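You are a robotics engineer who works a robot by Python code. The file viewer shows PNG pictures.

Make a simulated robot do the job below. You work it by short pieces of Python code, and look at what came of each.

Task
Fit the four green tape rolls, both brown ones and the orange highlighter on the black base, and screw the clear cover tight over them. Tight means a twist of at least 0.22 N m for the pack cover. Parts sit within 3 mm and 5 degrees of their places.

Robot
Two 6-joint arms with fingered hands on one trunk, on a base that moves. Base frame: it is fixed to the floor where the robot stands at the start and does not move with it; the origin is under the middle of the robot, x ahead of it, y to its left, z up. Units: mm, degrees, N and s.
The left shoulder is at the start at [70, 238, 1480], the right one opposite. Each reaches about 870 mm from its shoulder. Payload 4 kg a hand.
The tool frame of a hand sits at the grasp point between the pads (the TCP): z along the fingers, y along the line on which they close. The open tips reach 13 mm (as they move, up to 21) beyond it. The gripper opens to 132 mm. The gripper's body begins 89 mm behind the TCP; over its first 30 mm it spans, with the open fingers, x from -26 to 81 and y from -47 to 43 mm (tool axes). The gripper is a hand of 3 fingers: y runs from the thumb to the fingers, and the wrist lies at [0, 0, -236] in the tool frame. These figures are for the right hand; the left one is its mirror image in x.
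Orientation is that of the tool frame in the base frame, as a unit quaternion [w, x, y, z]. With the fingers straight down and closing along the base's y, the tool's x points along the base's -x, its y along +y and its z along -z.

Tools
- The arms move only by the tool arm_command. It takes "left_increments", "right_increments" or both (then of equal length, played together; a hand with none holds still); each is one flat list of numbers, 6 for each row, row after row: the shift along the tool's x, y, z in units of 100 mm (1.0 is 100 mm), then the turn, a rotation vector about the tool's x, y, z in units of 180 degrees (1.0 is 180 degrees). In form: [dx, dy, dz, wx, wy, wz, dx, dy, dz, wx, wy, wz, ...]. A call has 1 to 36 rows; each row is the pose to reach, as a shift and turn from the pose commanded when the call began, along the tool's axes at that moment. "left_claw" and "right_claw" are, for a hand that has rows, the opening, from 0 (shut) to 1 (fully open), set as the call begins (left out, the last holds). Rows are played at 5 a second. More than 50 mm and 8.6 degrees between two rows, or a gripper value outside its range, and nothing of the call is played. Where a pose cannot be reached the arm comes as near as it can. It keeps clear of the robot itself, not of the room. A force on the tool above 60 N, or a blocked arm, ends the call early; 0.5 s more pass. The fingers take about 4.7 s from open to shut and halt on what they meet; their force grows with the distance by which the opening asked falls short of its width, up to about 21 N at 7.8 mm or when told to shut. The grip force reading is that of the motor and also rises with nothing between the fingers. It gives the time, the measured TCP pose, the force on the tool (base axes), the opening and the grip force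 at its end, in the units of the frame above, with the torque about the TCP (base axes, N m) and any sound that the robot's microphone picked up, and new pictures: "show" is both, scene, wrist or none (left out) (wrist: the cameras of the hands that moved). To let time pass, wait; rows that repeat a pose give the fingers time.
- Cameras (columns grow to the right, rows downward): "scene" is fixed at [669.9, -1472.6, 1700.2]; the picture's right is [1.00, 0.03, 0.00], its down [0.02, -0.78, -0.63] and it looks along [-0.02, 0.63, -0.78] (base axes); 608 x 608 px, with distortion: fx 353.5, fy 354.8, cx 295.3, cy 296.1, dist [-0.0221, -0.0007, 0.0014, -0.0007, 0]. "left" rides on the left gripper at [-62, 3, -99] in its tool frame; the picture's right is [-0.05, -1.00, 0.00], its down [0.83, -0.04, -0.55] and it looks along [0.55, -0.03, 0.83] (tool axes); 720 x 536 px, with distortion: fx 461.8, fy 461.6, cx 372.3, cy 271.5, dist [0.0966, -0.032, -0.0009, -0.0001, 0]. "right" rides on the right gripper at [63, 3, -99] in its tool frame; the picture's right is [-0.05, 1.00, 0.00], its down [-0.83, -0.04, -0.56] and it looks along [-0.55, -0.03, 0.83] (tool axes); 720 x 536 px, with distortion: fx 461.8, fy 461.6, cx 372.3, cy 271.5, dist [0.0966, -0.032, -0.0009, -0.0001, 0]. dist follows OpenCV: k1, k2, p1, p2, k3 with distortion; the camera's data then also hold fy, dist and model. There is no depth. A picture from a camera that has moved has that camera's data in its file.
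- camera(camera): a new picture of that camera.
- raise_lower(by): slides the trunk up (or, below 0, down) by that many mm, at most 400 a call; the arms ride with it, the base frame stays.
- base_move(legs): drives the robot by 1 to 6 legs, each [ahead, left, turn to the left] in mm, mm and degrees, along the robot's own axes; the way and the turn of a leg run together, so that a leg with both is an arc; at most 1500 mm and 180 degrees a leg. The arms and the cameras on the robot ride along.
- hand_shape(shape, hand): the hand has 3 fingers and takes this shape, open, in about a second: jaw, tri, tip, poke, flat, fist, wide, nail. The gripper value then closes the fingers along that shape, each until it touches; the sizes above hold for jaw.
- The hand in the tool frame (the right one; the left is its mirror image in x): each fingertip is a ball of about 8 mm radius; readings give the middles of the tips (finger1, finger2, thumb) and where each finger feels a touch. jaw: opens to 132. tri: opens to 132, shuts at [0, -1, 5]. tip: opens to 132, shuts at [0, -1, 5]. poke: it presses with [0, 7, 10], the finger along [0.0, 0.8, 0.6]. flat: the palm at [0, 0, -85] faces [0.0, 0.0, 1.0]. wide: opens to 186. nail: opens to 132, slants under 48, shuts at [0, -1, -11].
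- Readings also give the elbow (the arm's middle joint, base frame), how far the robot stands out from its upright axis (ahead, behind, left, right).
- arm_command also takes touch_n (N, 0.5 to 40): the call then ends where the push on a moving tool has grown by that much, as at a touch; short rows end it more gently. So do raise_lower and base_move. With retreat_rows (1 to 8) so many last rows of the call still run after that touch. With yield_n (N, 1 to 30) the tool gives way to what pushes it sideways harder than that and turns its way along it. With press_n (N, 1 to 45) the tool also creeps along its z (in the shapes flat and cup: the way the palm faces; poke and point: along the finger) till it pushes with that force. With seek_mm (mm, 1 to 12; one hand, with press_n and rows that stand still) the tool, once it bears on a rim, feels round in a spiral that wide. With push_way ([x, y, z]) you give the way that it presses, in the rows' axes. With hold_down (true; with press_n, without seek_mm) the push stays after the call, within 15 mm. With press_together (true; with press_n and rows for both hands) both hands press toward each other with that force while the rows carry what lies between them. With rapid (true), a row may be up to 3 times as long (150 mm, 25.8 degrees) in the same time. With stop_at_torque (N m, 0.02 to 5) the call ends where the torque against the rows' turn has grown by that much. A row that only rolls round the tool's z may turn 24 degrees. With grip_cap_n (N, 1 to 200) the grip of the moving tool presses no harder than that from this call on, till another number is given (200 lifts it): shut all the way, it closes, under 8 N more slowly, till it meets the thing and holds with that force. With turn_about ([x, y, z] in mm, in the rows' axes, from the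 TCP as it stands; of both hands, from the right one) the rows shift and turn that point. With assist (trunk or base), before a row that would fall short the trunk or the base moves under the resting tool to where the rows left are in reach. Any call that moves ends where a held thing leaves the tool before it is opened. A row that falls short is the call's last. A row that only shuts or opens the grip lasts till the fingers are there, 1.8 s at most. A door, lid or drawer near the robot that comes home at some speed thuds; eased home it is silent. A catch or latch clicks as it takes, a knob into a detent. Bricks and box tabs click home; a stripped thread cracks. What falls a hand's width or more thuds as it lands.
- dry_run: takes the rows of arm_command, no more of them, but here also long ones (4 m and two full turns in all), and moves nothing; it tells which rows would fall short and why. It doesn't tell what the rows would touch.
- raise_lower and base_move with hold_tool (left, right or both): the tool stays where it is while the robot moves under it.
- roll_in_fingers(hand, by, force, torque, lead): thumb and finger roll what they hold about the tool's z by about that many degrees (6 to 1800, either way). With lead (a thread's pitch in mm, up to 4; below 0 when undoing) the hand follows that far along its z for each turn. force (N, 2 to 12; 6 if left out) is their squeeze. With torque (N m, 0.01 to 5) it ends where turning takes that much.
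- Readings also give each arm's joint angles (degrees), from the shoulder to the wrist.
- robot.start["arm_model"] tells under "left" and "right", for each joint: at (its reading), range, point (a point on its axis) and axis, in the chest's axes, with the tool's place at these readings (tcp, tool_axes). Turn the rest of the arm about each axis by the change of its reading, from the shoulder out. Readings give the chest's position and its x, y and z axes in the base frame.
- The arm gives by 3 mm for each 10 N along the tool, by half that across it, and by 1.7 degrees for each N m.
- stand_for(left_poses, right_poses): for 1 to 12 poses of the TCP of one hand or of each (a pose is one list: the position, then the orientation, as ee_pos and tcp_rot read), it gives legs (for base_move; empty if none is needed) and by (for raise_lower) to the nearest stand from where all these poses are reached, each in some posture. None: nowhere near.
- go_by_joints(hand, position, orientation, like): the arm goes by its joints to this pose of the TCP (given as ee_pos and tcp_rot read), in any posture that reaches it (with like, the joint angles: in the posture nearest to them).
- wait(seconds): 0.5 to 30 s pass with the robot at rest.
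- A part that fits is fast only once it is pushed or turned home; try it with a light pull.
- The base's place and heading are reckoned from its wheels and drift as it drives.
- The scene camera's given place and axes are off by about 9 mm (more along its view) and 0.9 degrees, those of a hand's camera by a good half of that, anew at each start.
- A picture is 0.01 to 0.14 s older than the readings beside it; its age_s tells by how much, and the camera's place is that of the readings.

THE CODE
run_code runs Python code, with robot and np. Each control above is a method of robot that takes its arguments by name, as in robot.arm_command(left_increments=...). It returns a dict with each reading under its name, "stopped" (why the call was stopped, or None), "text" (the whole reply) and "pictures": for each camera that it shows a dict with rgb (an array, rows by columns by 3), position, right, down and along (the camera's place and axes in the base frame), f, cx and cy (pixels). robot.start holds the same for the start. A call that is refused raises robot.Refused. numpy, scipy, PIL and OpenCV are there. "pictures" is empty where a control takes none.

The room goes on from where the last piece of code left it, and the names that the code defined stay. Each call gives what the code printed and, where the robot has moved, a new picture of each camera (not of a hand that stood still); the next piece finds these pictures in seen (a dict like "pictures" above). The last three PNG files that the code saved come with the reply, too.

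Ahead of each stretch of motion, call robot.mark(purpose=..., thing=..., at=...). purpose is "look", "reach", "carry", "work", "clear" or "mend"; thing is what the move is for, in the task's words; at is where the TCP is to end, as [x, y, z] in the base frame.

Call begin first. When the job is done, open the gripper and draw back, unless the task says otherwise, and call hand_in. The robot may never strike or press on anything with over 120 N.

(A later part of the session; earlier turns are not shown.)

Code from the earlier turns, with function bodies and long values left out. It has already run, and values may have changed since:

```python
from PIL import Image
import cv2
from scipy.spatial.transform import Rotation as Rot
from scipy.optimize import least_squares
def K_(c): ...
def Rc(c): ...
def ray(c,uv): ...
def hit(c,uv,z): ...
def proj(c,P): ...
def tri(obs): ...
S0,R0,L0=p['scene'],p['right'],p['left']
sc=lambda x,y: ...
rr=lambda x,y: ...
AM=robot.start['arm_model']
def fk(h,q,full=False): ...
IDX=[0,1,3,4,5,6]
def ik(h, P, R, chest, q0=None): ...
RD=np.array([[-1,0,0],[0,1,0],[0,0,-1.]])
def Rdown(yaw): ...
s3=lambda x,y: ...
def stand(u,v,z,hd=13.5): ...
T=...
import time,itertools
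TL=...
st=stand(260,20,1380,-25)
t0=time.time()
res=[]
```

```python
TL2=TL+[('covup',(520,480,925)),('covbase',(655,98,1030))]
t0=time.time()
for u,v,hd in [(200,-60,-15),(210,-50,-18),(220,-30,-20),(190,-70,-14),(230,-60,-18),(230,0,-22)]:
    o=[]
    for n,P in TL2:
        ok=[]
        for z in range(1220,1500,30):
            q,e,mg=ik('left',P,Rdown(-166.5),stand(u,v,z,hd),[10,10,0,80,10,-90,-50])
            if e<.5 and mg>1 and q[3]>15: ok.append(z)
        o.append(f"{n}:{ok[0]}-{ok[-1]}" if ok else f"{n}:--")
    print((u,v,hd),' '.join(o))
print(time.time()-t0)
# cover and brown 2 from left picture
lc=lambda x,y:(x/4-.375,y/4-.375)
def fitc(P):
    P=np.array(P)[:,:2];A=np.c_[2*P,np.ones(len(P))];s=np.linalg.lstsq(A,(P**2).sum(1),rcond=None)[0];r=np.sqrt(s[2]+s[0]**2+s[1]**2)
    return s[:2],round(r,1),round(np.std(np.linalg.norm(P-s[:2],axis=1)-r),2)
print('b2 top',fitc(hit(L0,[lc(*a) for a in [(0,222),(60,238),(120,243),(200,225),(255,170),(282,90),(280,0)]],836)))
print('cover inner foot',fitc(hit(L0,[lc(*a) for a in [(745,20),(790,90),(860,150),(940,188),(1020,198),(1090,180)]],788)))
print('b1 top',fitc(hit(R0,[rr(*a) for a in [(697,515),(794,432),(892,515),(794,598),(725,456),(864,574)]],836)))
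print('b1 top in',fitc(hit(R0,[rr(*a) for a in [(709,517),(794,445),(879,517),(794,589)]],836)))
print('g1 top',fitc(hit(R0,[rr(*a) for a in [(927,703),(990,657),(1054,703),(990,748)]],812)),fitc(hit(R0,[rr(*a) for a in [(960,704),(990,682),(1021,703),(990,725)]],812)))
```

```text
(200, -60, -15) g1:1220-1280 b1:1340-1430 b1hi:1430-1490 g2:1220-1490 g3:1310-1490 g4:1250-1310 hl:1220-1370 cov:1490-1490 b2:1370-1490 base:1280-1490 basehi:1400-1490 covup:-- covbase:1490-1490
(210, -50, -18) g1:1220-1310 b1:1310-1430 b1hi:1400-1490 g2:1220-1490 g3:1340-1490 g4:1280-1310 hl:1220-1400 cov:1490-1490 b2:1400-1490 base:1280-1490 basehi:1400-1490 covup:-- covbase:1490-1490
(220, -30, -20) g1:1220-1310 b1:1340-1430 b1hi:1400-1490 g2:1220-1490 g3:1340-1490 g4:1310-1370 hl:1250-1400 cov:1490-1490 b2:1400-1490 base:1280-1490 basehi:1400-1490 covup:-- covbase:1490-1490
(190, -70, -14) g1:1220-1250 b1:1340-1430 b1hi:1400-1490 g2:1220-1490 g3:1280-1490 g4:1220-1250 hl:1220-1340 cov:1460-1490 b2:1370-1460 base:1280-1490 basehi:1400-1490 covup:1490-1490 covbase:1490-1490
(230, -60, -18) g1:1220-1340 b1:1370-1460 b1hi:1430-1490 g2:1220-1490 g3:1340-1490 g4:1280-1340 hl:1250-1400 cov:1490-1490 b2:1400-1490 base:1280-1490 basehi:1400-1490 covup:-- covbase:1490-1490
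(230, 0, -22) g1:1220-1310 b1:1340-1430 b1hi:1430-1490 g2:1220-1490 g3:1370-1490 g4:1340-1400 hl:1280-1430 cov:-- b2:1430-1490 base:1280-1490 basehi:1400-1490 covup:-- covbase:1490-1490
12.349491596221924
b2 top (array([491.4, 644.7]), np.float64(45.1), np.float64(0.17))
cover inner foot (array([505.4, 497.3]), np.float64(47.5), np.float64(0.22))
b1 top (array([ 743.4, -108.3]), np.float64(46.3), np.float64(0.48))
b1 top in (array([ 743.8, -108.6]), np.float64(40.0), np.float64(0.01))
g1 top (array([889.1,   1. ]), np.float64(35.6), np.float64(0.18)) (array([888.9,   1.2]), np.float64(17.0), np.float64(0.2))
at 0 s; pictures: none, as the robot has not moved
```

```python
def ranges(TLx,u,v,hd,h='left'):
    o=[]
    for n,P in TLx:
        ok=[]
        for z in range(1250,1500,30):
            q,e,mg=ik(h,P,Rdown(-166.5 if h=='left' else 13.5),stand(u,v,z,hd),[10,10,0,80,10,-90,-50])
            if e<.5 and mg>2 and q[3]>20: ok.append(z)
        o.append(f"{n}:{ok[0]}-{ok[-1]}" if ok else f"{n}:--")
    print((u,v,hd),' '.join(o))
TA=[('g2',(722,288,803)),('g3',(648,500,803)),('g3up',(648,500,880)),('g4',(625,695,803)),('g4up',(625,695,870)),('hl',(745,545,795)),('cov',(505,497,890)),('covup',(505,497,945)),('b2',(491,645,820)),('b2up',(491,645,880)),('base',(655,98,812)),('basehi',(655,98,930)),('covbase',(655,98,1030))]
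for s in [(200,0,-10),(230,0,-12),(230,-50,-6),(250,-50,-8),(250,-100,0),(270,-100,0),(230,40,-18),(270,-150,8),(250,0,-14)]: ranges(TA,*s)
TB=[('g1',(889,1,803)),('g1up',(889,1,900)),('b1',(744,-108,822)),('b1hi',(744,-108,930)),('g2',(722,288,803)),('g3',(648,500,803)),('base',(655,98,812)),('basehi',(655,98,940))]
for s in [(250,-130,-15),(250,-200,-6),(260,-60,-25),(280,-260,0),(250,-100,-20)]: ranges(TB,*s)
```

```text
(200, 0, -10) g2:1250-1490 g3:1250-1490 g3up:1310-1490 g4:1250-1370 g4up:1310-1430 hl:1250-1370 cov:1430-1490 covup:1490-1490 b2:1370-1490 b2up:1430-1490 base:1280-1490 basehi:1400-1490 covbase:--
(230, 0, -12) g2:1250-1490 g3:1280-1490 g3up:1370-1490 g4:1280-1400 g4up:1370-1460 hl:1250-1430 cov:1460-1490 covup:-- b2:1400-1490 b2up:1460-1490 base:1340-1490 basehi:1460-1490 covbase:--
(230, -50, -6) g2:1250-1490 g3:1250-1490 g3up:1310-1490 g4:1250-1340 g4up:1280-1400 hl:1250-1370 cov:1460-1490 covup:1490-1490 b2:1370-1490 b2up:1430-1490 base:1340-1490 basehi:1430-1490 covbase:--
(250, -50, -8) g2:1250-1490 g3:1280-1490 g3up:1370-1490 g4:1250-1370 g4up:1340-1430 hl:1250-1400 cov:1460-1490 covup:-- b2:1400-1490 b2up:1460-1490 base:1340-1490 basehi:1460-1490 covbase:--
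(250, -100, 0) g2:1250-1490 g3:1250-1490 g3up:1280-1490 g4:1250-1280 g4up:1250-1370 hl:1250-1340 cov:1430-1490 covup:1490-1490 b2:1340-1460 b2up:1400-1490 base:1340-1490 basehi:1460-1490 covbase:--
(270, -100, 0) g2:1250-1490 g3:1250-1490 g3up:1310-1490 g4:1250-1310 g4up:1250-1400 hl:1250-1370 cov:1460-1490 covup:1490-1490 b2:1370-1490 b2up:1430-1490 base:1370-1490 basehi:1490-1490 covbase:--
(230, 40, -18) g2:1250-1490 g3:1310-1490 g3up:1400-1490 g4:1340-1430 g4up:1400-1490 hl:1250-1460 cov:1490-1490 covup:-- b2:1430-1490 b2up:1490-1490 base:1310-1490 basehi:1400-1490 covbase:--
(270, -150, 8) g2:1250-1490 g3:1250-1460 g3up:1250-1490 g4:-- g4up:1250-1280 hl:1250-1310 cov:1400-1490 covup:1460-1490 b2:1280-1430 b2up:1340-1490 base:1370-1490 basehi:1490-1490 covbase:--
(250, 0, -14) g2:1250-1490 g3:1310-1490 g3up:1400-1490 g4:1310-1430 g4up:1400-1490 hl:1250-1460 cov:1490-1490 covup:-- b2:1430-1490 b2up:1490-1490 base:1340-1490 basehi:1460-1490 covbase:--
(250, -130, -15) g1:1250-1400 g1up:1310-1490 b1:1400-1490 b1hi:-- g2:1250-1490 g3:1340-1490 base:1280-1490 basehi:1400-1490
(250, -200, -6) g1:1250-1400 g1up:1280-1490 b1:1430-1490 b1hi:-- g2:1250-1490 g3:1280-1430 base:1280-1490 basehi:1400-1490
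(260, -60, -25) g1:1250-1430 g1up:1310-1490 b1:1340-1490 b1hi:1430-1490 g2:1280-1490 g3:1400-1490 base:1280-1490 basehi:1400-1490
(280, -260, 0) g1:1250-1430 g1up:1310-1490 b1:1460-1490 b1hi:-- g2:1250-1490 g3:1250-1400 base:1280-1490 basehi:1400-1490
(250, -100, -20) g1:1250-1400 g1up:1310-1490 b1:1370-1490 b1hi:1460-1490 g2:1280-1490 g3:1370-1490 base:1280-1490 basehi:1400-1490
at 0 s; pictures: none, as the robot has not moved
```

```python
for z in [880,900,920,940]: print(z,(proj(S0,[528,504,z])+.5-[250,80])*8)
TA=[('g3up',(640,500,890)),('g4',(622,695,803)),('g4up',(622,695,870)),('hl',(745,520,795)),('cov',(505,497,885)),('covup',(505,497,935)),('b2',(491,645,820)),('b2up',(491,645,880)),('base',(655,98,812)),('base900',(655,98,890)),('basehi',(655,98,940)),('covbase',(655,98,1015))]
for s in [(210,-50,-8),(200,-30,-10),(200,-30,-14),(215,-60,-10),(180,0,-12),(180,-60,-8),(200,-100,-4),(160,-60,-8)]: ranges(TA,*s)
```

```text
880 [234.2 196.8]
900 [233.1 165.6]
920 [232.  133.8]
940 [230.9 101.6]
(210, -50, -8) g3up:1340-1490 g4:1250-1310 g4up:1280-1400 hl:1250-1370 cov:1460-1490 covup:1490-1490 b2:1370-1490 b2up:1430-1490 base:1280-1490 base900:1340-1490 basehi:1400-1490 covbase:1460-1490
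(200, -30, -10) g3up:1340-1490 g4:1250-1340 g4up:1280-1400 hl:1250-1370 cov:1460-1490 covup:1490-1490 b2:1370-1490 b2up:1430-1490 base:1250-1490 base900:1340-1490 basehi:1400-1490 covbase:1460-1490
(200, -30, -14) g3up:1400-1490 g4:1250-1340 g4up:1340-1400 hl:1250-1400 cov:1460-1490 covup:-- b2:1400-1490 b2up:1460-1490 base:1280-1490 base900:1370-1490 basehi:1400-1490 covbase:1490-1490
(215, -60, -10) g3up:1370-1490 g4:1250-1310 g4up:1310-1400 hl:1250-1400 cov:1460-1490 covup:-- b2:1370-1490 b2up:1430-1490 base:1280-1490 base900:1340-1490 basehi:1400-1490 covbase:1490-1490
(180, 0, -12) g3up:1310-1490 g4:1250-1340 g4up:1310-1400 hl:1250-1370 cov:1430-1490 covup:1490-1490 b2:1370-1490 b2up:1430-1490 base:1250-1490 base900:1340-1490 basehi:1400-1490 covbase:1460-1490
(180, -60, -8) g3up:1310-1490 g4:1250-1250 g4up:1250-1340 hl:1250-1340 cov:1430-1490 covup:1490-1490 b2:1340-1460 b2up:1400-1490 base:1280-1490 base900:1340-1490 basehi:1400-1490 covbase:1460-1490
(200, -100, -4) g3up:1280-1490 g4:-- g4up:1250-1280 hl:1250-1310 cov:1430-1490 covup:1490-1490 b2:1340-1430 b2up:1400-1490 base:1280-1490 base900:1340-1490 basehi:1400-1490 covbase:1490-1490
(160, -60, -8) g3up:1250-1490 g4:-- g4up:1250-1280 hl:1250-1280 cov:1430-1490 covup:1460-1490 b2:1340-1430 b2up:1400-1490 base:1280-1490 base900:1340-1490 basehi:1400-1490 covbase:1460-1490
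at 0 s; pictures: none, as the robot has not moved
```

```python
LOG=[]
def brief(r,h='left'):
    global last
    last=r
    print('t',r['clock'],'stop',r['stopped'],'pos',r[h+'_ee_pos'],'rot',r[h+'_tcp_rot'],'F',r[h+'_ft_force'],'T',r[h+'_ft_torque'],'w',r[h+'_grip_width'],'gf',r[h+'_finger_force'],'\n  tips',r[h+'_fingertips'],'q',r[h+'_joint angles'],'chest',r['chest position'],r['robot x, y, heading'])
robot.mark(purpose='reach',thing='green tape roll',at=[722,290,990])
r=robot.base_move(legs=[[191,48,-11.3]]);brief(r)
L1=robot.camera(camera='left')['pictures']['left'];R1=robot.camera(camera='right')['pictures']['right']
r=robot.raise_lower(by=-120);brief(r)
print(r['text'])
Image.fromarray(L1['rgb']).save('a.png')
```

```text
t 2.2 stop None pos [725.4, 329.0, 1107.9] rot [0.0, 0.097, 0.995, -0.002] F [-0.3, -0.8, -0.3] T [0.02, 0.02, 0.05] w 131.9 gf 0.1 
  tips [[-11.9, 73.6, 4.9], [11.3, 74.2, 4.8], [-0.1, -74.9, 4.0]] q [14.7, 34.9, 0.0, 103.3, 37.9, -115.2, 98.4] chest [198.7, 30.8, 1479.2] [193.7, 28.5, -11.2]
t 4.3 stop None pos [723.4, 328.9, 988.4] rot [0.001, 0.097, 0.995, -0.002] F [-0.1, -0.3, -0.1] T [-0.03, -0.01, 0.01] w 131.9 gf 0.1 
  tips [[-11.9, 73.6, 4.9], [11.3, 74.2, 4.8], [-0.1, -74.9, 4.0]] q [14.7, 34.8, 0.0, 103.4, 37.8, -115.3, 98.4] chest [194.7, 31.3, 1360.0] [193.7, 28.5, -11.2]
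clock: 4.3
left_ee_pos: [723.4, 328.9, 988.4]
left_tcp_rot: [0.001, 0.097, 0.995, -0.002]
left_ft_force: [-0.1, -0.3, -0.1]
left_ft_torque: [-0.03, -0.01, 0.01]
left_grip_width: 131.9
left_finger_force: 0.1
left_shape: jaw
left_fingertips: [[-11.9, 73.6, 4.9], [11.3, 74.2, 4.8], [-0.1, -74.9, 4.0]]
left_joint angles: [14.7, 34.8, 0.0, 103.4, 37.8, -115.3, 98.4]
left_elbow: [432.5, 410.4, 1113.4]
right_ee_pos: [729.4, -202.5, 986.8]
right_tcp_rot: [-0.001, 0.096, 0.995, 0.0]
right_ft_force: [-0.2, 0.6, 0.6]
right_ft_torque: [-0.02, -0.01, -0.01]
right_grip_width: 131.7
right_finger_force: 0.0
right_shape: jaw
right_fingertips: [[12.5, 74.0, 5.7], [-12.1, 74.1, 5.0], [0.3, -75.2, 4.5]]
right_joint angles: [34.8, -15.9, 0.0, 78.7, -14.3, -113.9, -86.6]
right_elbow: [427.9, -165.8, 1123.7]
trunk travel left (down, up): [-805.0, 135.0]
robot x, y, heading: [193.7, 28.5, -11.2]
stands out: [613.0, 271.0, 491.0, 304.0]
chest position: [194.7, 31.3, 1360.0]
chest axes: [[0.9812, -0.193, -0.0026], [0.193, 0.9812, -0.001], [0.0028, 0.0005, 1.0]]
at 4 s; pictures: scene, right, left, a.png
```

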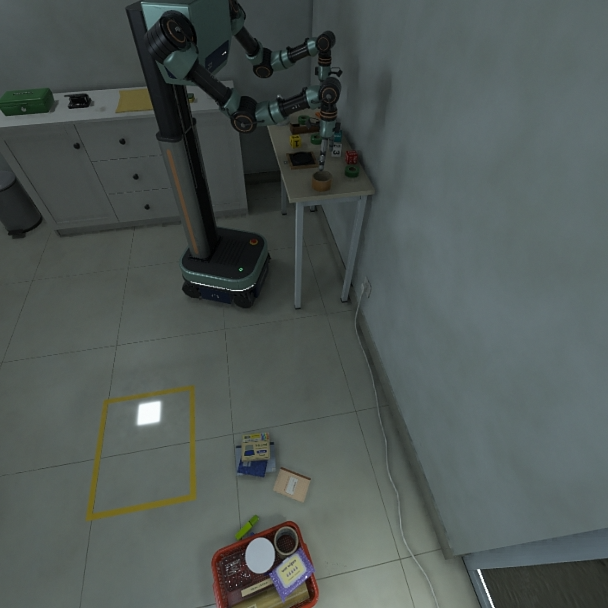

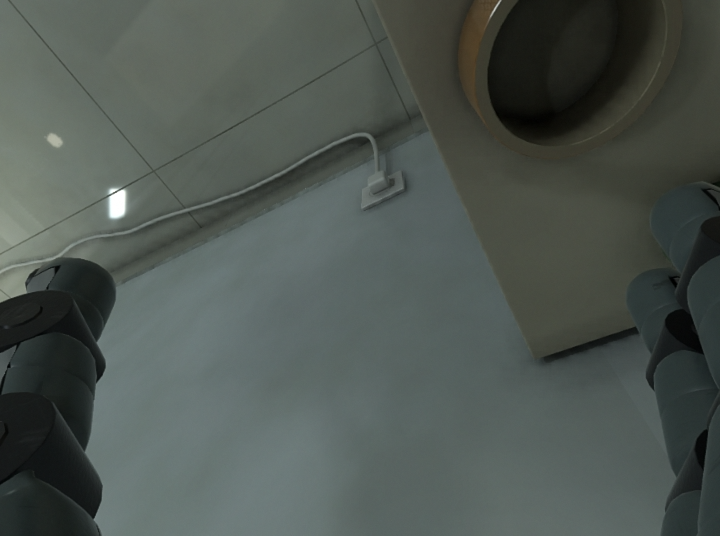

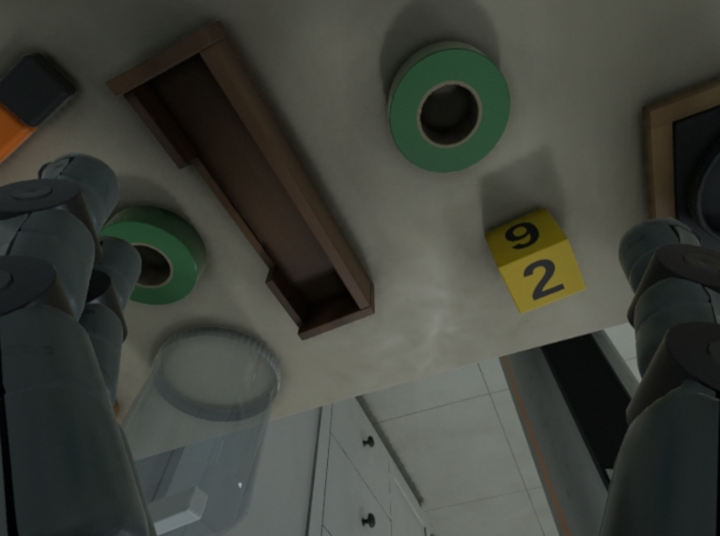

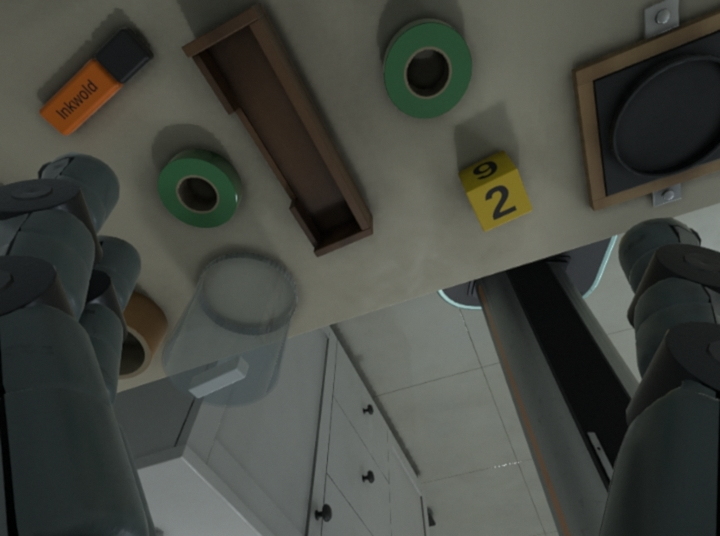

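```python
L2=seen['left']
def crop(c,box,s,name,gain=1.6,pts=None,grid=0):
    x0,y0,x1,y1=box
    a=cv2.resize(c['rgb'][y0:y1,x0:x1],None,fx=s,fy=s,interpolation=cv2.INTER_CUBIC)
    a=np.clip(a.astype(float)*gain,0,255).astype(np.uint8)
    if pts is not None:
        for u,v in np.array(pts).reshape(-1,2):
            if abs(u)<3000 and abs(v)<3000: cv2.circle(a,(int(round((u-x0+.5)*s-.5)),int(round((v-y0+.5)*s-.5))),1,(255,0,0),-1)
    Image.fromarray(a).save(name)
    return lambda x,y:(x0+(x+.5)/s-.5,y0+(y+.5)/s-.5)
fa=crop(L1,(0,0,400,420),3,'a.png');fb=crop(L1,(360,0,720,300),4,'b.png');fc=crop(L2,(0,0,720,536),2,'c.png')
print({k:v for k,v in L1.items() if k!='rgb'});print({k:v for k,v in L2.items() if k!='rgb'})
```

```text
{'position': array([ 788.3,  321. , 1205.9]), 'right': array([-0.1, -1. ,  0. ]), 'down': array([-0.8,  0.1,  0.6]), 'along': array([-0.5,  0.1, -0.8]), 'f': 461.8, 'cx': 372.3, 'cy': 271.5, 'fy': 461.6, 'dist': array([ 0.1, -0. , -0. , -0. ,  0. ]), 'model': 'radial', 'age_s': 0.096}
{'position': array([ 784.3,  320.8, 1087.7]), 'right': array([-0.1, -1. ,  0. ]), 'down': array([-0.8,  0.1,  0.6]), 'along': array([-0.5,  0.1, -0.8]), 'f': 461.8, 'cx': 372.3, 'cy': 271.5, 'fy': 461.6, 'dist': array([ 0.1, -0. , -0. , -0. ,  0. ]), 'model': 'radial', 'age_s': 0.11}
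at 4 s; pictures: a.png, b.png, c.png
```

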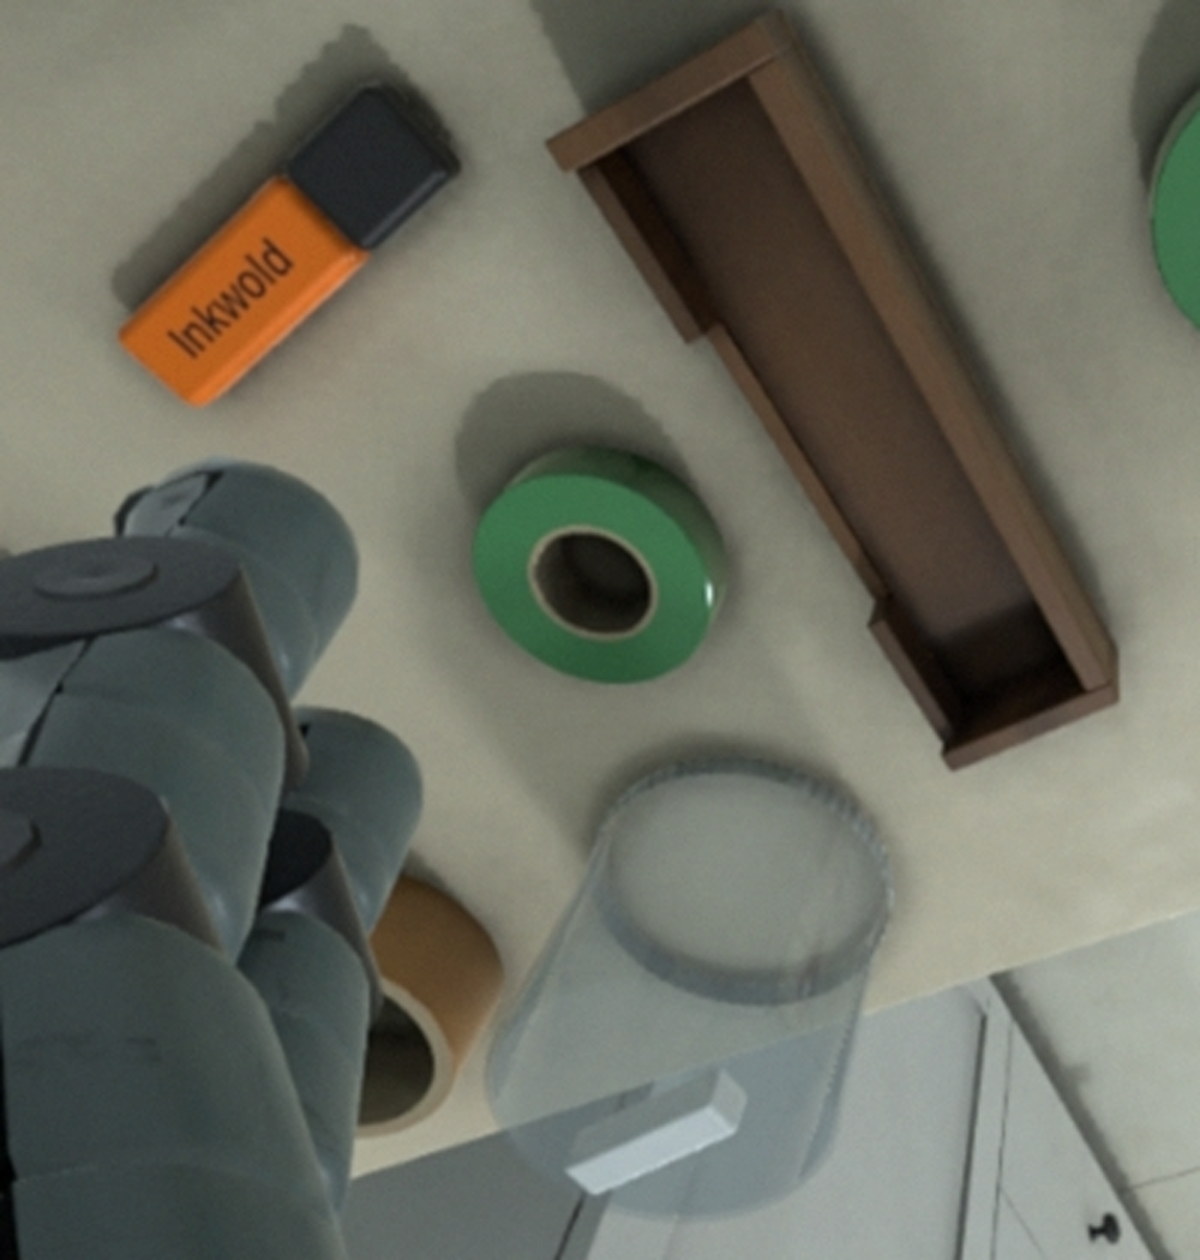

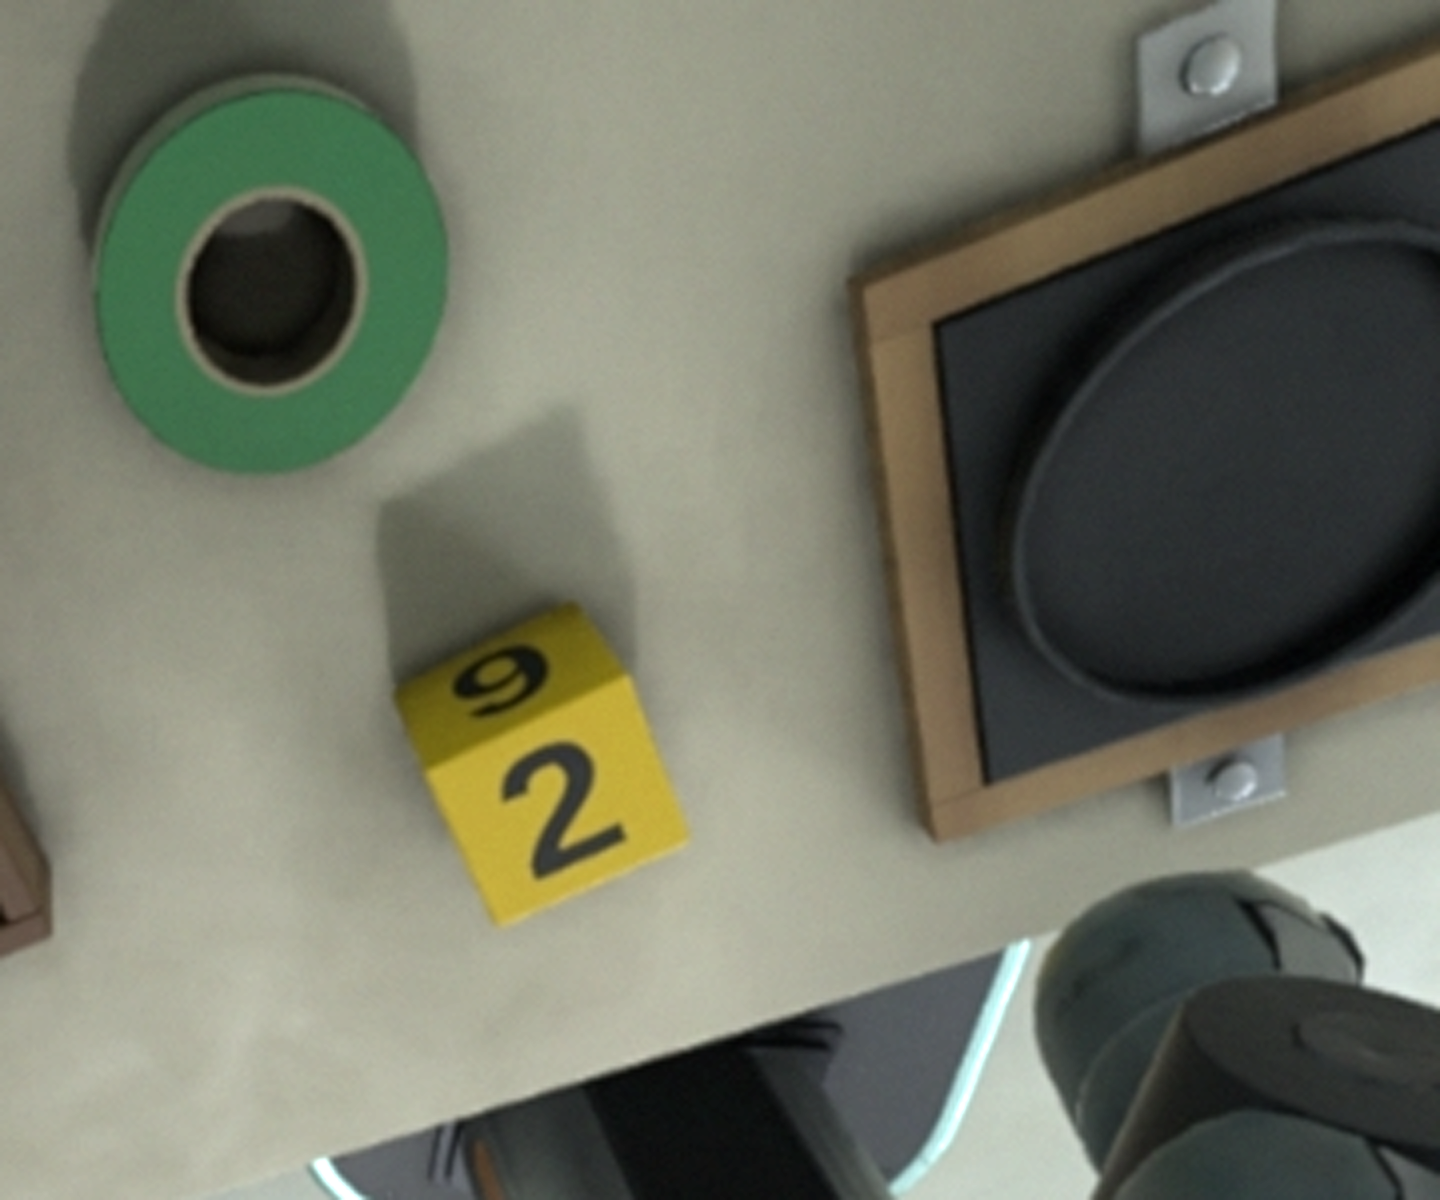

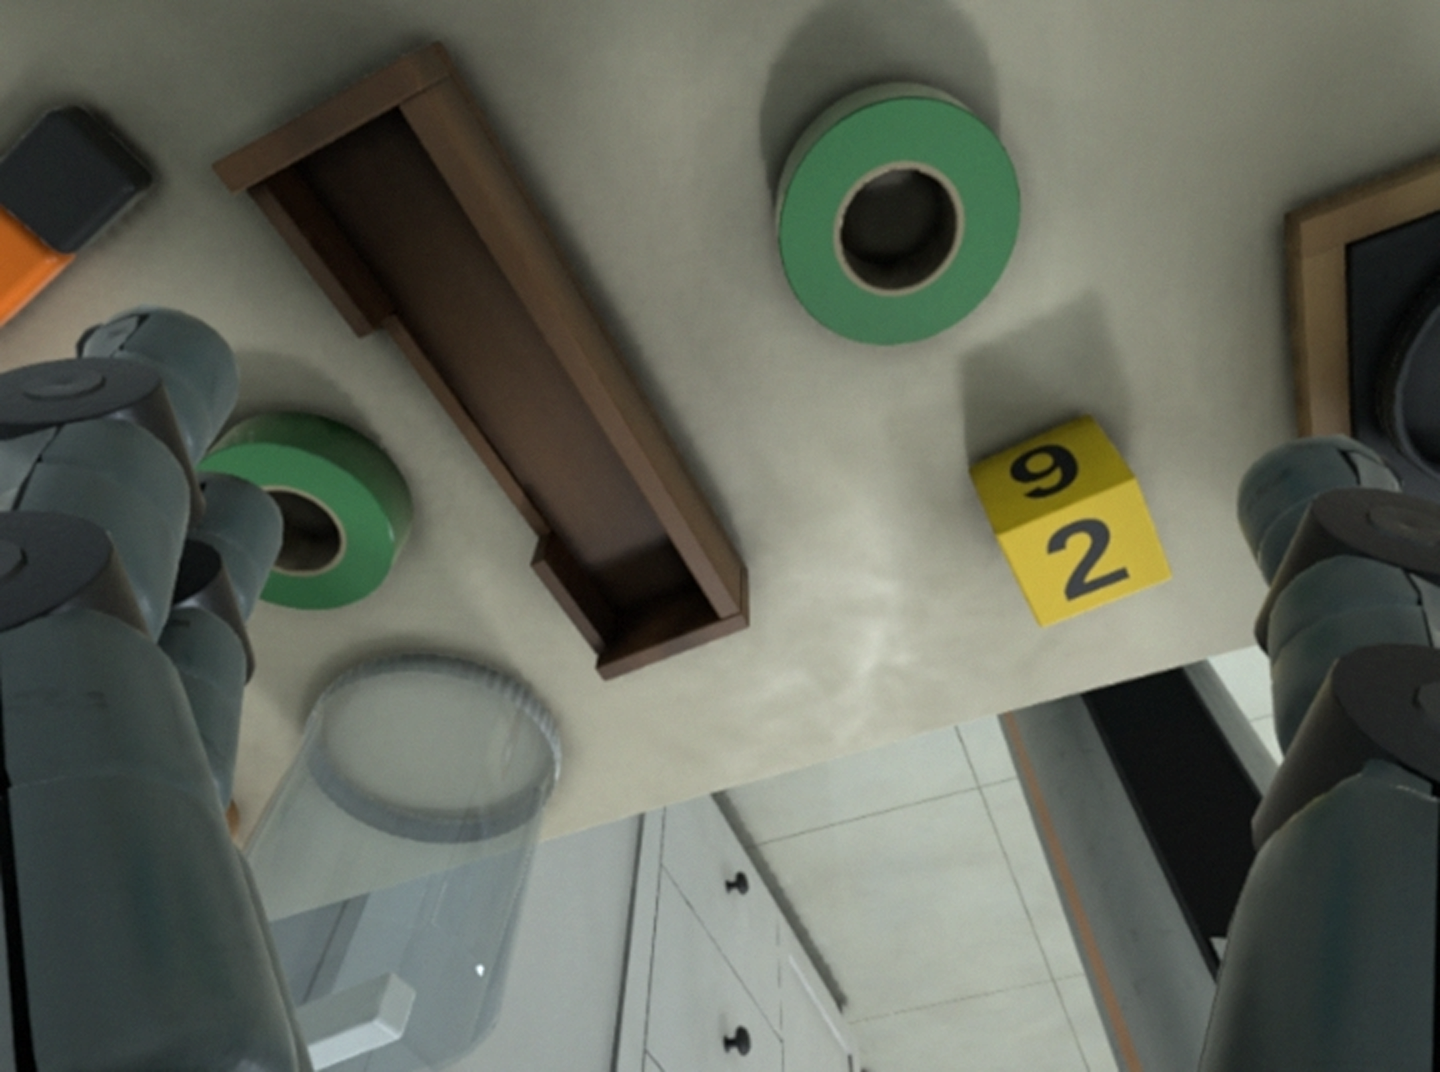

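```python
from scipy.ndimage import map_coordinates,gaussian_filter1d,gaussian_filter
np.set_printoptions(precision=2,suppress=True,linewidth=170)
PT={'y1':[(L1,fb(500,926)),(L2,fc(1042,627))],'y2':[(L1,fb(690,840)),(L2,fc(1172,577))],'y3':[(L1,fb(630,673)),(L2,fc(1135,478))],'y4':[(L1,fb(427,769)),(L2,fc(997,534))],
'yb1':[(L1,fb(394,693)),(L2,fc(970,469))],'yb2':[(L1,fb(577,602)),(L2,fc(1091,416))],
't1':[(L1,fa(546,144)),(L2,fc(213,165))],'t2':[(L1,fa(565,171)),(L2,fc(233,193))],'t3':[(L1,fa(953,771)),(L2,fc(605,681))],'t4':[(L1,fa(1118,699)),(L2,fc(748,625))],'t5':[(L1,fa(747,77)),(L2,fc(399,105))],
'fA':[(L1,fb(933,324)),(L2,fc(1345,243))],'rib':[(L1,fa(712,1104)),(L2,fc(378,1017))],'ribb':[(L1,fa(724,1068)),(L2,fc(394,971))]}
for k,v in PT.items(): print(k,tri(v))
def circ(ctr,r,n=72):
    a=np.linspace(0,2*np.pi,n,endpoint=False);return np.array(ctr)+r*np.c_[np.cos(a),np.sin(a),0*a]
def feat(c,kind):
    a=c['rgb'].astype(float)
    if kind=='g': return a[...,1]-a[...,0]
    if kind=='o': return a[...,0]-a[...,2]
    if kind=='r': return a[...,0]
    return a.mean(2)
def edges(c,ctr,r,kind,sign,w=4,n=90,thr=0,ang=None):
    F=gaussian_filter(feat(c,kind),.6);out=[];st=[]
    rs=np.linspace(r-w,r+w,81)
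    for a in (np.linspace(0,360,n,endpoint=False) if ang is None else ang):
        d=np.array([np.cos(np.radians(a)),np.sin(np.radians(a)),0]);uv=proj(c,np.array(ctr)+rs[:,None]*d)
        if uv.min()<1 or uv[:,0].max()>F.shape[1]-2 or uv[:,1].max()>F.shape[0]-2: continue
        step=np.linalg.norm(uv[-1]-uv[0])/80
        g=sign*gaussian_filter1d(map_coordinates(F,[uv[:,1],uv[:,0]],order=1),.6/step,order=1,mode='nearest')/step
        i=g.argmax()
        if 3<i<77 and g[i]>thr: out.append(uv[i]);st.append(g[i])
    return np.array(out)
def rfit(c,uv,z,r=None,tol=.6):
    P=hit(c,uv,z)[:,:2];best=None;rng=np.random.default_rng(0)
    for _ in range(300):
        i=rng.choice(len(P),3,replace=False);A=np.c_[2*P[i],np.ones(3)]
        if abs(np.linalg.det(A))<1: continue
        s=np.linalg.solve(A,(P[i]**2).sum(1));rr_=np.sqrt(s[2]+s[0]**2+s[1]**2)
        if r and abs(rr_-r)>2: continue
        m=abs(np.linalg.norm(P-s[:2],axis=1)-rr_)<tol
        if best is None or m.sum()>best.sum(): best=m
    return fitc(P[best]),uv[best]
CI={}
def green(c,name,ctr,ro=34.5,ri=18.5,w=4):
    ctr=np.array(ctr,float);o=[]
    for tag,r,sg,kind in [('o',ro,-1,'g'),('i',ri,1,'g')]:
        e=edges(c,ctr,r,kind,sg,w=w,thr=4)
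        if len(e)<8: print(name,tag,'few');continue
        f,e=rfit(c,e,ctr[2],r);print(name,tag,f,len(e));CI.setdefault((name,tag),[]).append((c,e));o.append(e)
    return np.vstack(o)
z=812
g2=hit(L1,fb(272,290),z);g3=hit(L1,fa(593,582),z)
e1=np.vstack([green(L1,'g2',g2),green(L1,'g3',g3)]);e2=np.vstack([green(L2,'g2',g2),green(L2,'g3',g3)])
crop(L2,(80,20,540,320),3,'a.png',pts=e2)
```

```text
y1 (array([578.25, 249.77, 845.78]), [array([ 0., -0.]), array([-0.1,  0. ])])
y2 (array([592.76, 209.98, 845.07]), [array([-0.1,  0.1]), array([ 0.2, -0.1])])
y3 (array([633.01, 224.87, 847.16]), [array([-0.8,  0.6]), array([ 1.1, -0.7])])
y4 (array([619.14, 265.02, 848.04]), [array([-0.1,  0. ]), array([ 0.1, -0. ])])
yb1 (array([620.46, 265.56, 809.31]), [array([ 0.2, -0.1]), array([-0.3,  0.1])])
yb2 (array([634.91, 226.27, 809.37]), [array([-0.4,  0.3]), array([ 0.5, -0.3])])
t1 (array([749.55, 465.4 , 824.25]), [array([1.2, 2.2]), array([-1.9, -2.9])])
t2 (array([743.6 , 461.05, 829.28]), [array([1.7, 2.7]), array([-2.6, -3.5])])
t3 (array([568.1 , 402.4 , 836.88]), [array([1. , 0.2]), array([-1.3, -0.2])])
t4 (array([587.38, 347.63, 838.86]), [array([ 0.9, -0. ]), array([-1.2,  0. ])])
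t5 (array([757.5 , 412.56, 825.57]), [array([1.1, 2.1]), array([-1.6, -2.8])])
fA (array([679.35, 158.32, 807.48]), [array([-0.5,  0.8]), array([ 0.7, -1. ])])
rib (array([523.04, 471.1 , 925.5 ]), [array([1.5, 0.4]), array([-2.1, -0.4])])
ribb (array([522.02, 471.69, 910.27]), [array([1.5, 0.4]), array([-2. , -0.4])])
g2 o (array([707.36, 287.46]), np.float64(34.1), np.float64(0.11)) 90
g2 i (array([707.28, 287.4 ]), np.float64(18.8), np.float64(0.07)) 90
g3 o (array([634.52, 501.91]), np.float64(34.2), np.float64(0.2)) 90
g3 i (array([634.31, 502.21]), np.float64(18.9), np.float64(0.1)) 90
g2 o (array([704.4 , 286.52]), np.float64(34.3), np.float64(0.11)) 90
g2 i (array([704.39, 286.48]), np.float64(18.8), np.float64(0.13)) 90
g3 o (array([630.87, 500.95]), np.float64(33.9), np.float64(0.25)) 32
g3 i (array([630.95, 501.72]), np.float64(18.8), np.float64(0.2)) 42
at 4 s; pictures: a.png
```

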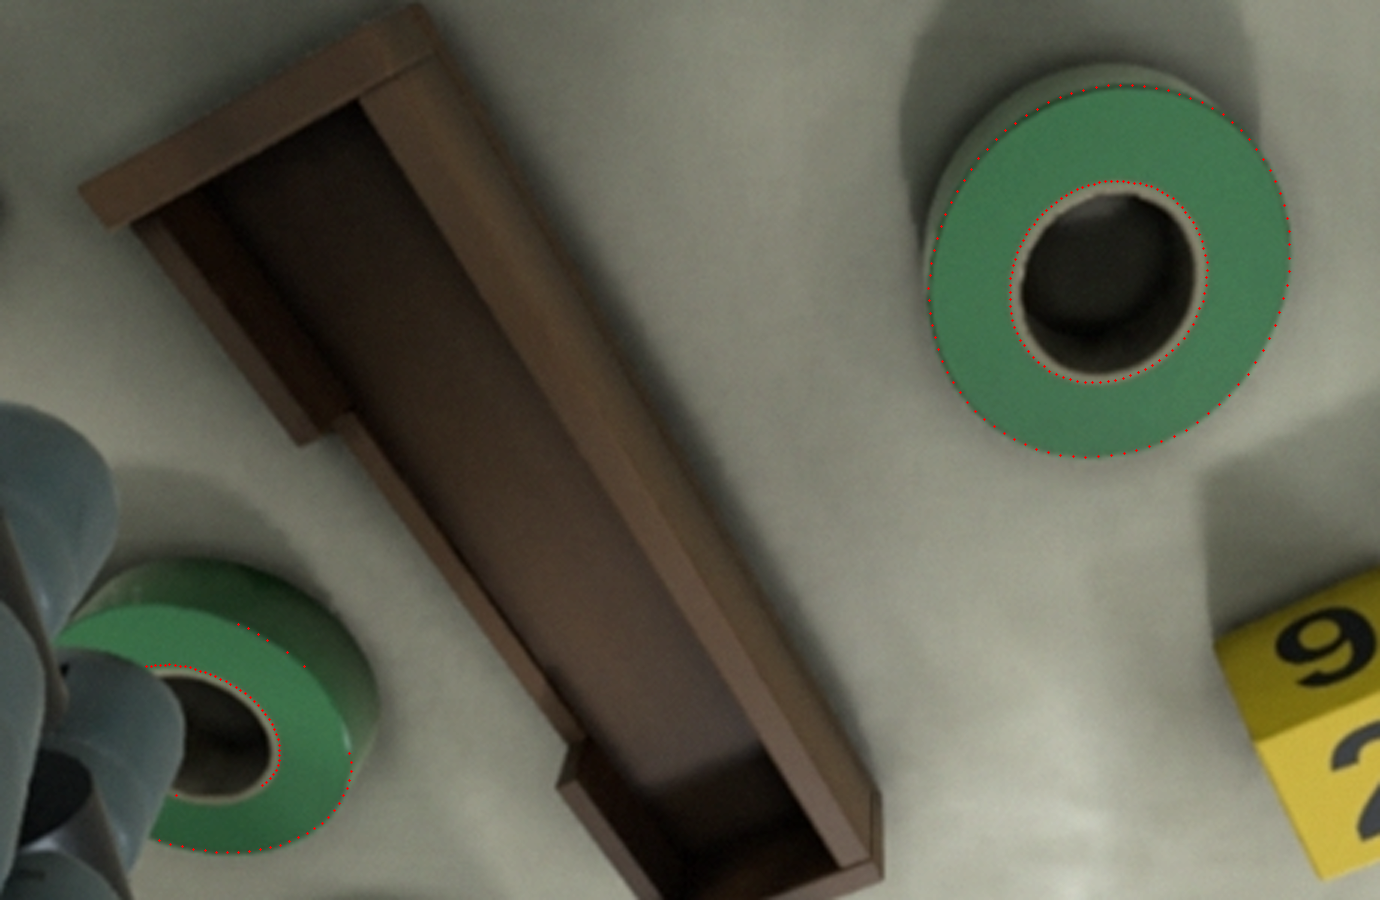

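```python
def quat2R(q): return Rot.from_quat([q[1],q[2],q[3],q[0]]).as_matrix()
def cur():
    r=robot.camera(camera='left');return r
def pose(r): return np.array(r['left_ee_pos'],float),quat2R(r['left_tcp_rot'])
def snap():
    global last
    r=robot.camera(camera='left');c=r['pictures']['left']
    if 'left_ee_pos' in r: last=r
    c['P'],c['R']=pose(last);c['tips']=np.array(last['left_fingertips']);return c
rr0=robot.camera(camera='left');print(rr0.keys());print(rr0['text'][:300])
def plan(P0,R0_,wps,v=42,w=8.0,blend=25,nmin=2):
    # wps: list of (P,R); rounded polyline with eased ends
    Ps=[P0]+[np.array(a,float) for a,_ in wps];Rs=[R0_]+[b for _,b in wps]
    dur=[max(np.linalg.norm(Ps[i+1]-Ps[i])/v,np.degrees(Rot.from_matrix(Rs[i].T@Rs[i+1]).magnitude())/w,1e-3) for i in range(len(wps))]
    T=np.r_[0,np.cumsum(dur)]
    from scipy.spatial.transform import Slerp
    sl=Slerp(T,Rot.from_matrix(Rs));Pa=np.array(Ps)
    b=2.0 if T[-1]>1.5 else 1.0   # moving average over b rows: eases the ends and rounds the corners
    n=max(int(np.ceil(T[-1]+b)),nmin);out=[]
    for t in np.linspace(0,T[-1]+b,n+1)[1:]:
        ts=np.clip(np.linspace(t-b,t,21),0,T[-1])
        out.append((np.array([np.interp(ts,T,Pa[:,k]).mean() for k in range(3)]),sl(ts).mean().as_matrix()))
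    return out
def rows_of(P0,R0_,path):
    return [float(x) for P,R in path for x in np.r_[R0_.T@(P-P0)/100,Rot.from_matrix(R0_.T@R).as_rotvec()/np.pi]]
def go(wps,claw=None,v=42,w=8.0,dry=False,hold=0,**kw):
    c=snap();P0,R0_=c['P'],c['R']
    path=plan(P0,R0_,wps,v,w);path+=[path[-1]]*hold
    rows=rows_of(P0,R0_,path)
    if dry:
        print(len(path),'rows:',robot.dry_run(left_increments=rows)['text']);return path
    if claw is not None: kw['left_claw']=claw
    r=robot.arm_command(left_increments=rows,**kw);brief(r)
    ex=[l for l in r['text'].split('\n') if not l.startswith(('left_','right_','clock','chest','trunk','robot x','stands'))]+[l for l in r['text'].split('\n') if 'touch' in l and l.startswith('left_')]
    if ex: print('  >>',ex)
    return r
L2=snap();print(L2['position'],L2['P'])
_=go([((712,305,935),Rdown(-72)),((704,287,880),Rdown(-130)),((704,287,815),Rdown(-130))],dry=True)
robot.mark(purpose='reach',thing='green tape roll',at=[704,287,815])
go([((712,305,935),Rdown(-72))],claw=0.70)
```

```text
dict_keys(['stopped', 'text', 'taken', 'pictures'])
taken
[ 784.3  320.8 1087.7] [723.4 328.9 988.4]
19 rows: every row is in reach
left fingertips at the last pose, as now bent (base frame): [[752.0, 230.0, 811.0], [767.0, 248.0, 811.0], [645.0, 335.0, 812.0]]
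t 7.2 stop None pos [709.5, 304.0, 937.3] rot [0.0, 0.589, 0.808, -0.001] F [0.7, -0.1, -0.1] T [0.01, -0.02, 0.0] w 91.1 gf 0.1 
  tips [[-12.0, 53.0, 6.6], [11.5, 52.4, 5.9], [-0.5, -55.1, 4.2]] q [10.2, 27.6, 0.0, 102.3, 29.3, -110.9, 35.1] chest [194.7, 31.3, 1360.0] [193.6, 28.5, -11.2]
  >> ["left joints allow a turn about the tool's z of: [200.0, -130.0]"]
at 7 s; pictures: scene, left
```

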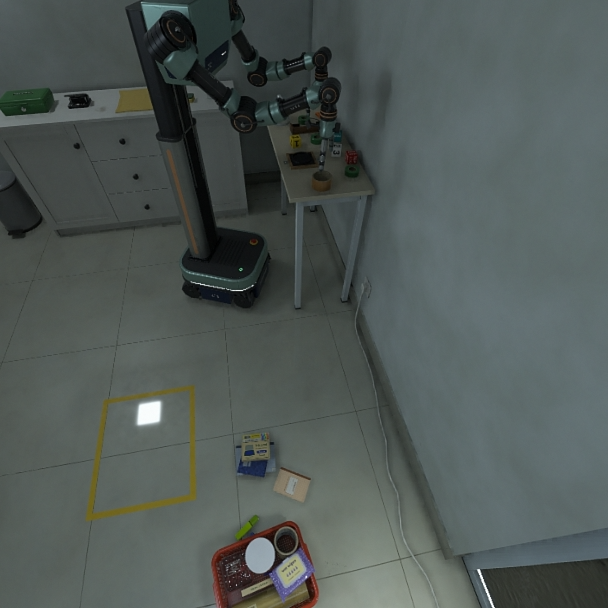

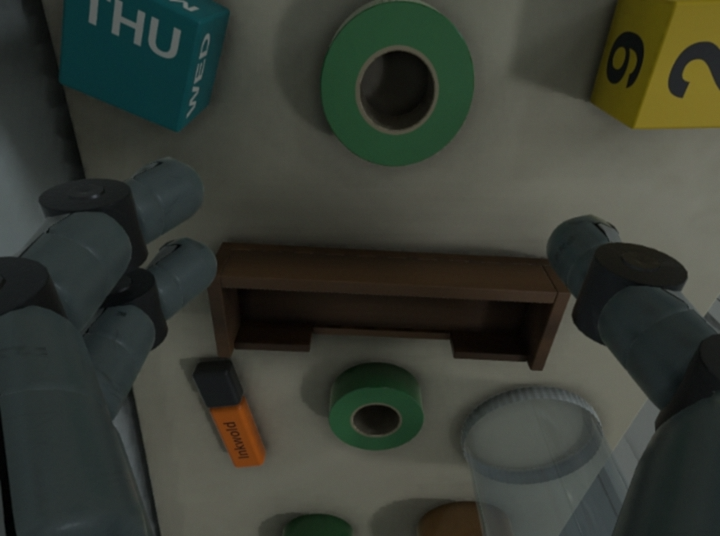

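```python
L3=snap();print(L3['position'],seen['left']['position'])
green(L3,'g2',hit(L3,(397,88),812));green(L3,'g3',hit(L3,(376,420),812))
go([((704,287,872),Rdown(-130))])
```

```text
[ 733.2  245.  1035.8] [ 733.2  245.  1035.8]
g2 o (array([704.77, 287.77]), np.float64(34.8), np.float64(0.1)) 74
g2 i (array([704.73, 287.94]), np.float64(19.1), np.float64(0.06)) 90
g3 o (array([631.25, 504.66]), np.float64(34.5), np.float64(0.21)) 64
g3 i (array([631.05, 505.16]), np.float64(19.1), np.float64(0.11)) 90
t 9.8 stop None pos [705.8, 288.0, 870.7] rot [0.0, 0.905, 0.426, -0.001] F [-1.1, 0.9, -0.1] T [-0.02, -0.01, -0.02] w 91.1 gf 0.1 
  tips [[-12.0, 53.0, 6.6], [11.5, 52.4, 5.9], [-0.5, -55.1, 4.2]] q [7.3, 20.9, 0.0, 95.8, 21.2, -102.7, -26.3] chest [194.6, 31.1, 1360.0] [193.6, 28.5, -11.2]
  >> ["left joints allow a turn about the tool's z of: [140.0, -190.0]"]
at 10 s; pictures: scene, left
```

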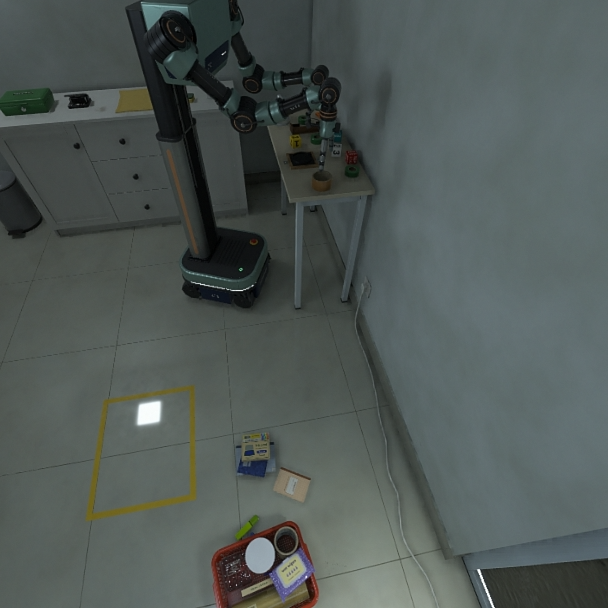

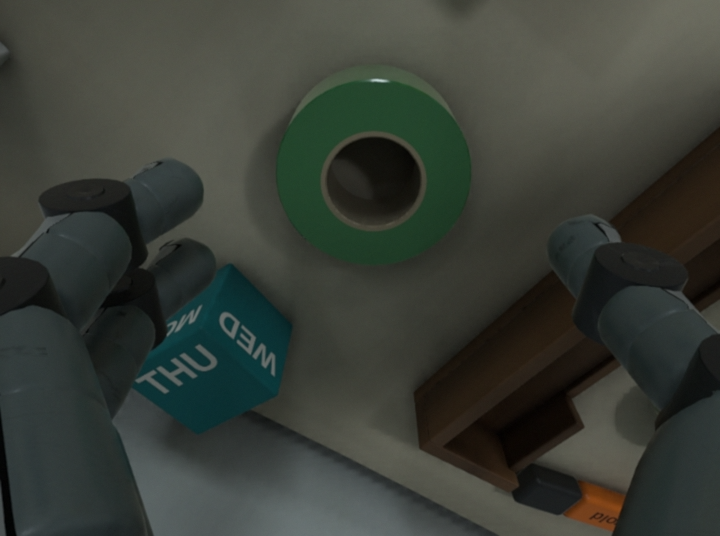

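```python
L4=snap()
green(L4,'g2',hit(L4,(374,181),812))
for c in (L2,L3,L4): print(c['R'].T@(c['position']-c['P']),(c['R'].T@Rc(c)).ravel()*100)
f3=crop(L3,(0,0,720,536),2,'a.png',gain=2.0);f4=crop(L4,(0,0,720,536),2,'b.png',gain=2.2)
```

```text
g2 o (array([705.87, 289.93]), np.float64(34.7), np.float64(0.07)) 87
g2 i (array([706.1 , 290.19]), np.float64(19.1), np.float64(0.06)) 90
[-61.55   3.44 -99.17] [ -5.35  83.08  55.4  -99.85  -4.46  -2.95   0.03 -55.47  83.21]
[-63.54   4.35 -98.43] [ -5.33  83.1   55.37 -99.85  -4.46  -2.92   0.05 -55.44  83.23]
[-64.45   2.85 -97.79] [ -5.03  83.08  55.42 -99.88  -4.07  -2.97  -0.22 -55.51  83.18]
at 10 s; pictures: a.png, b.png
```

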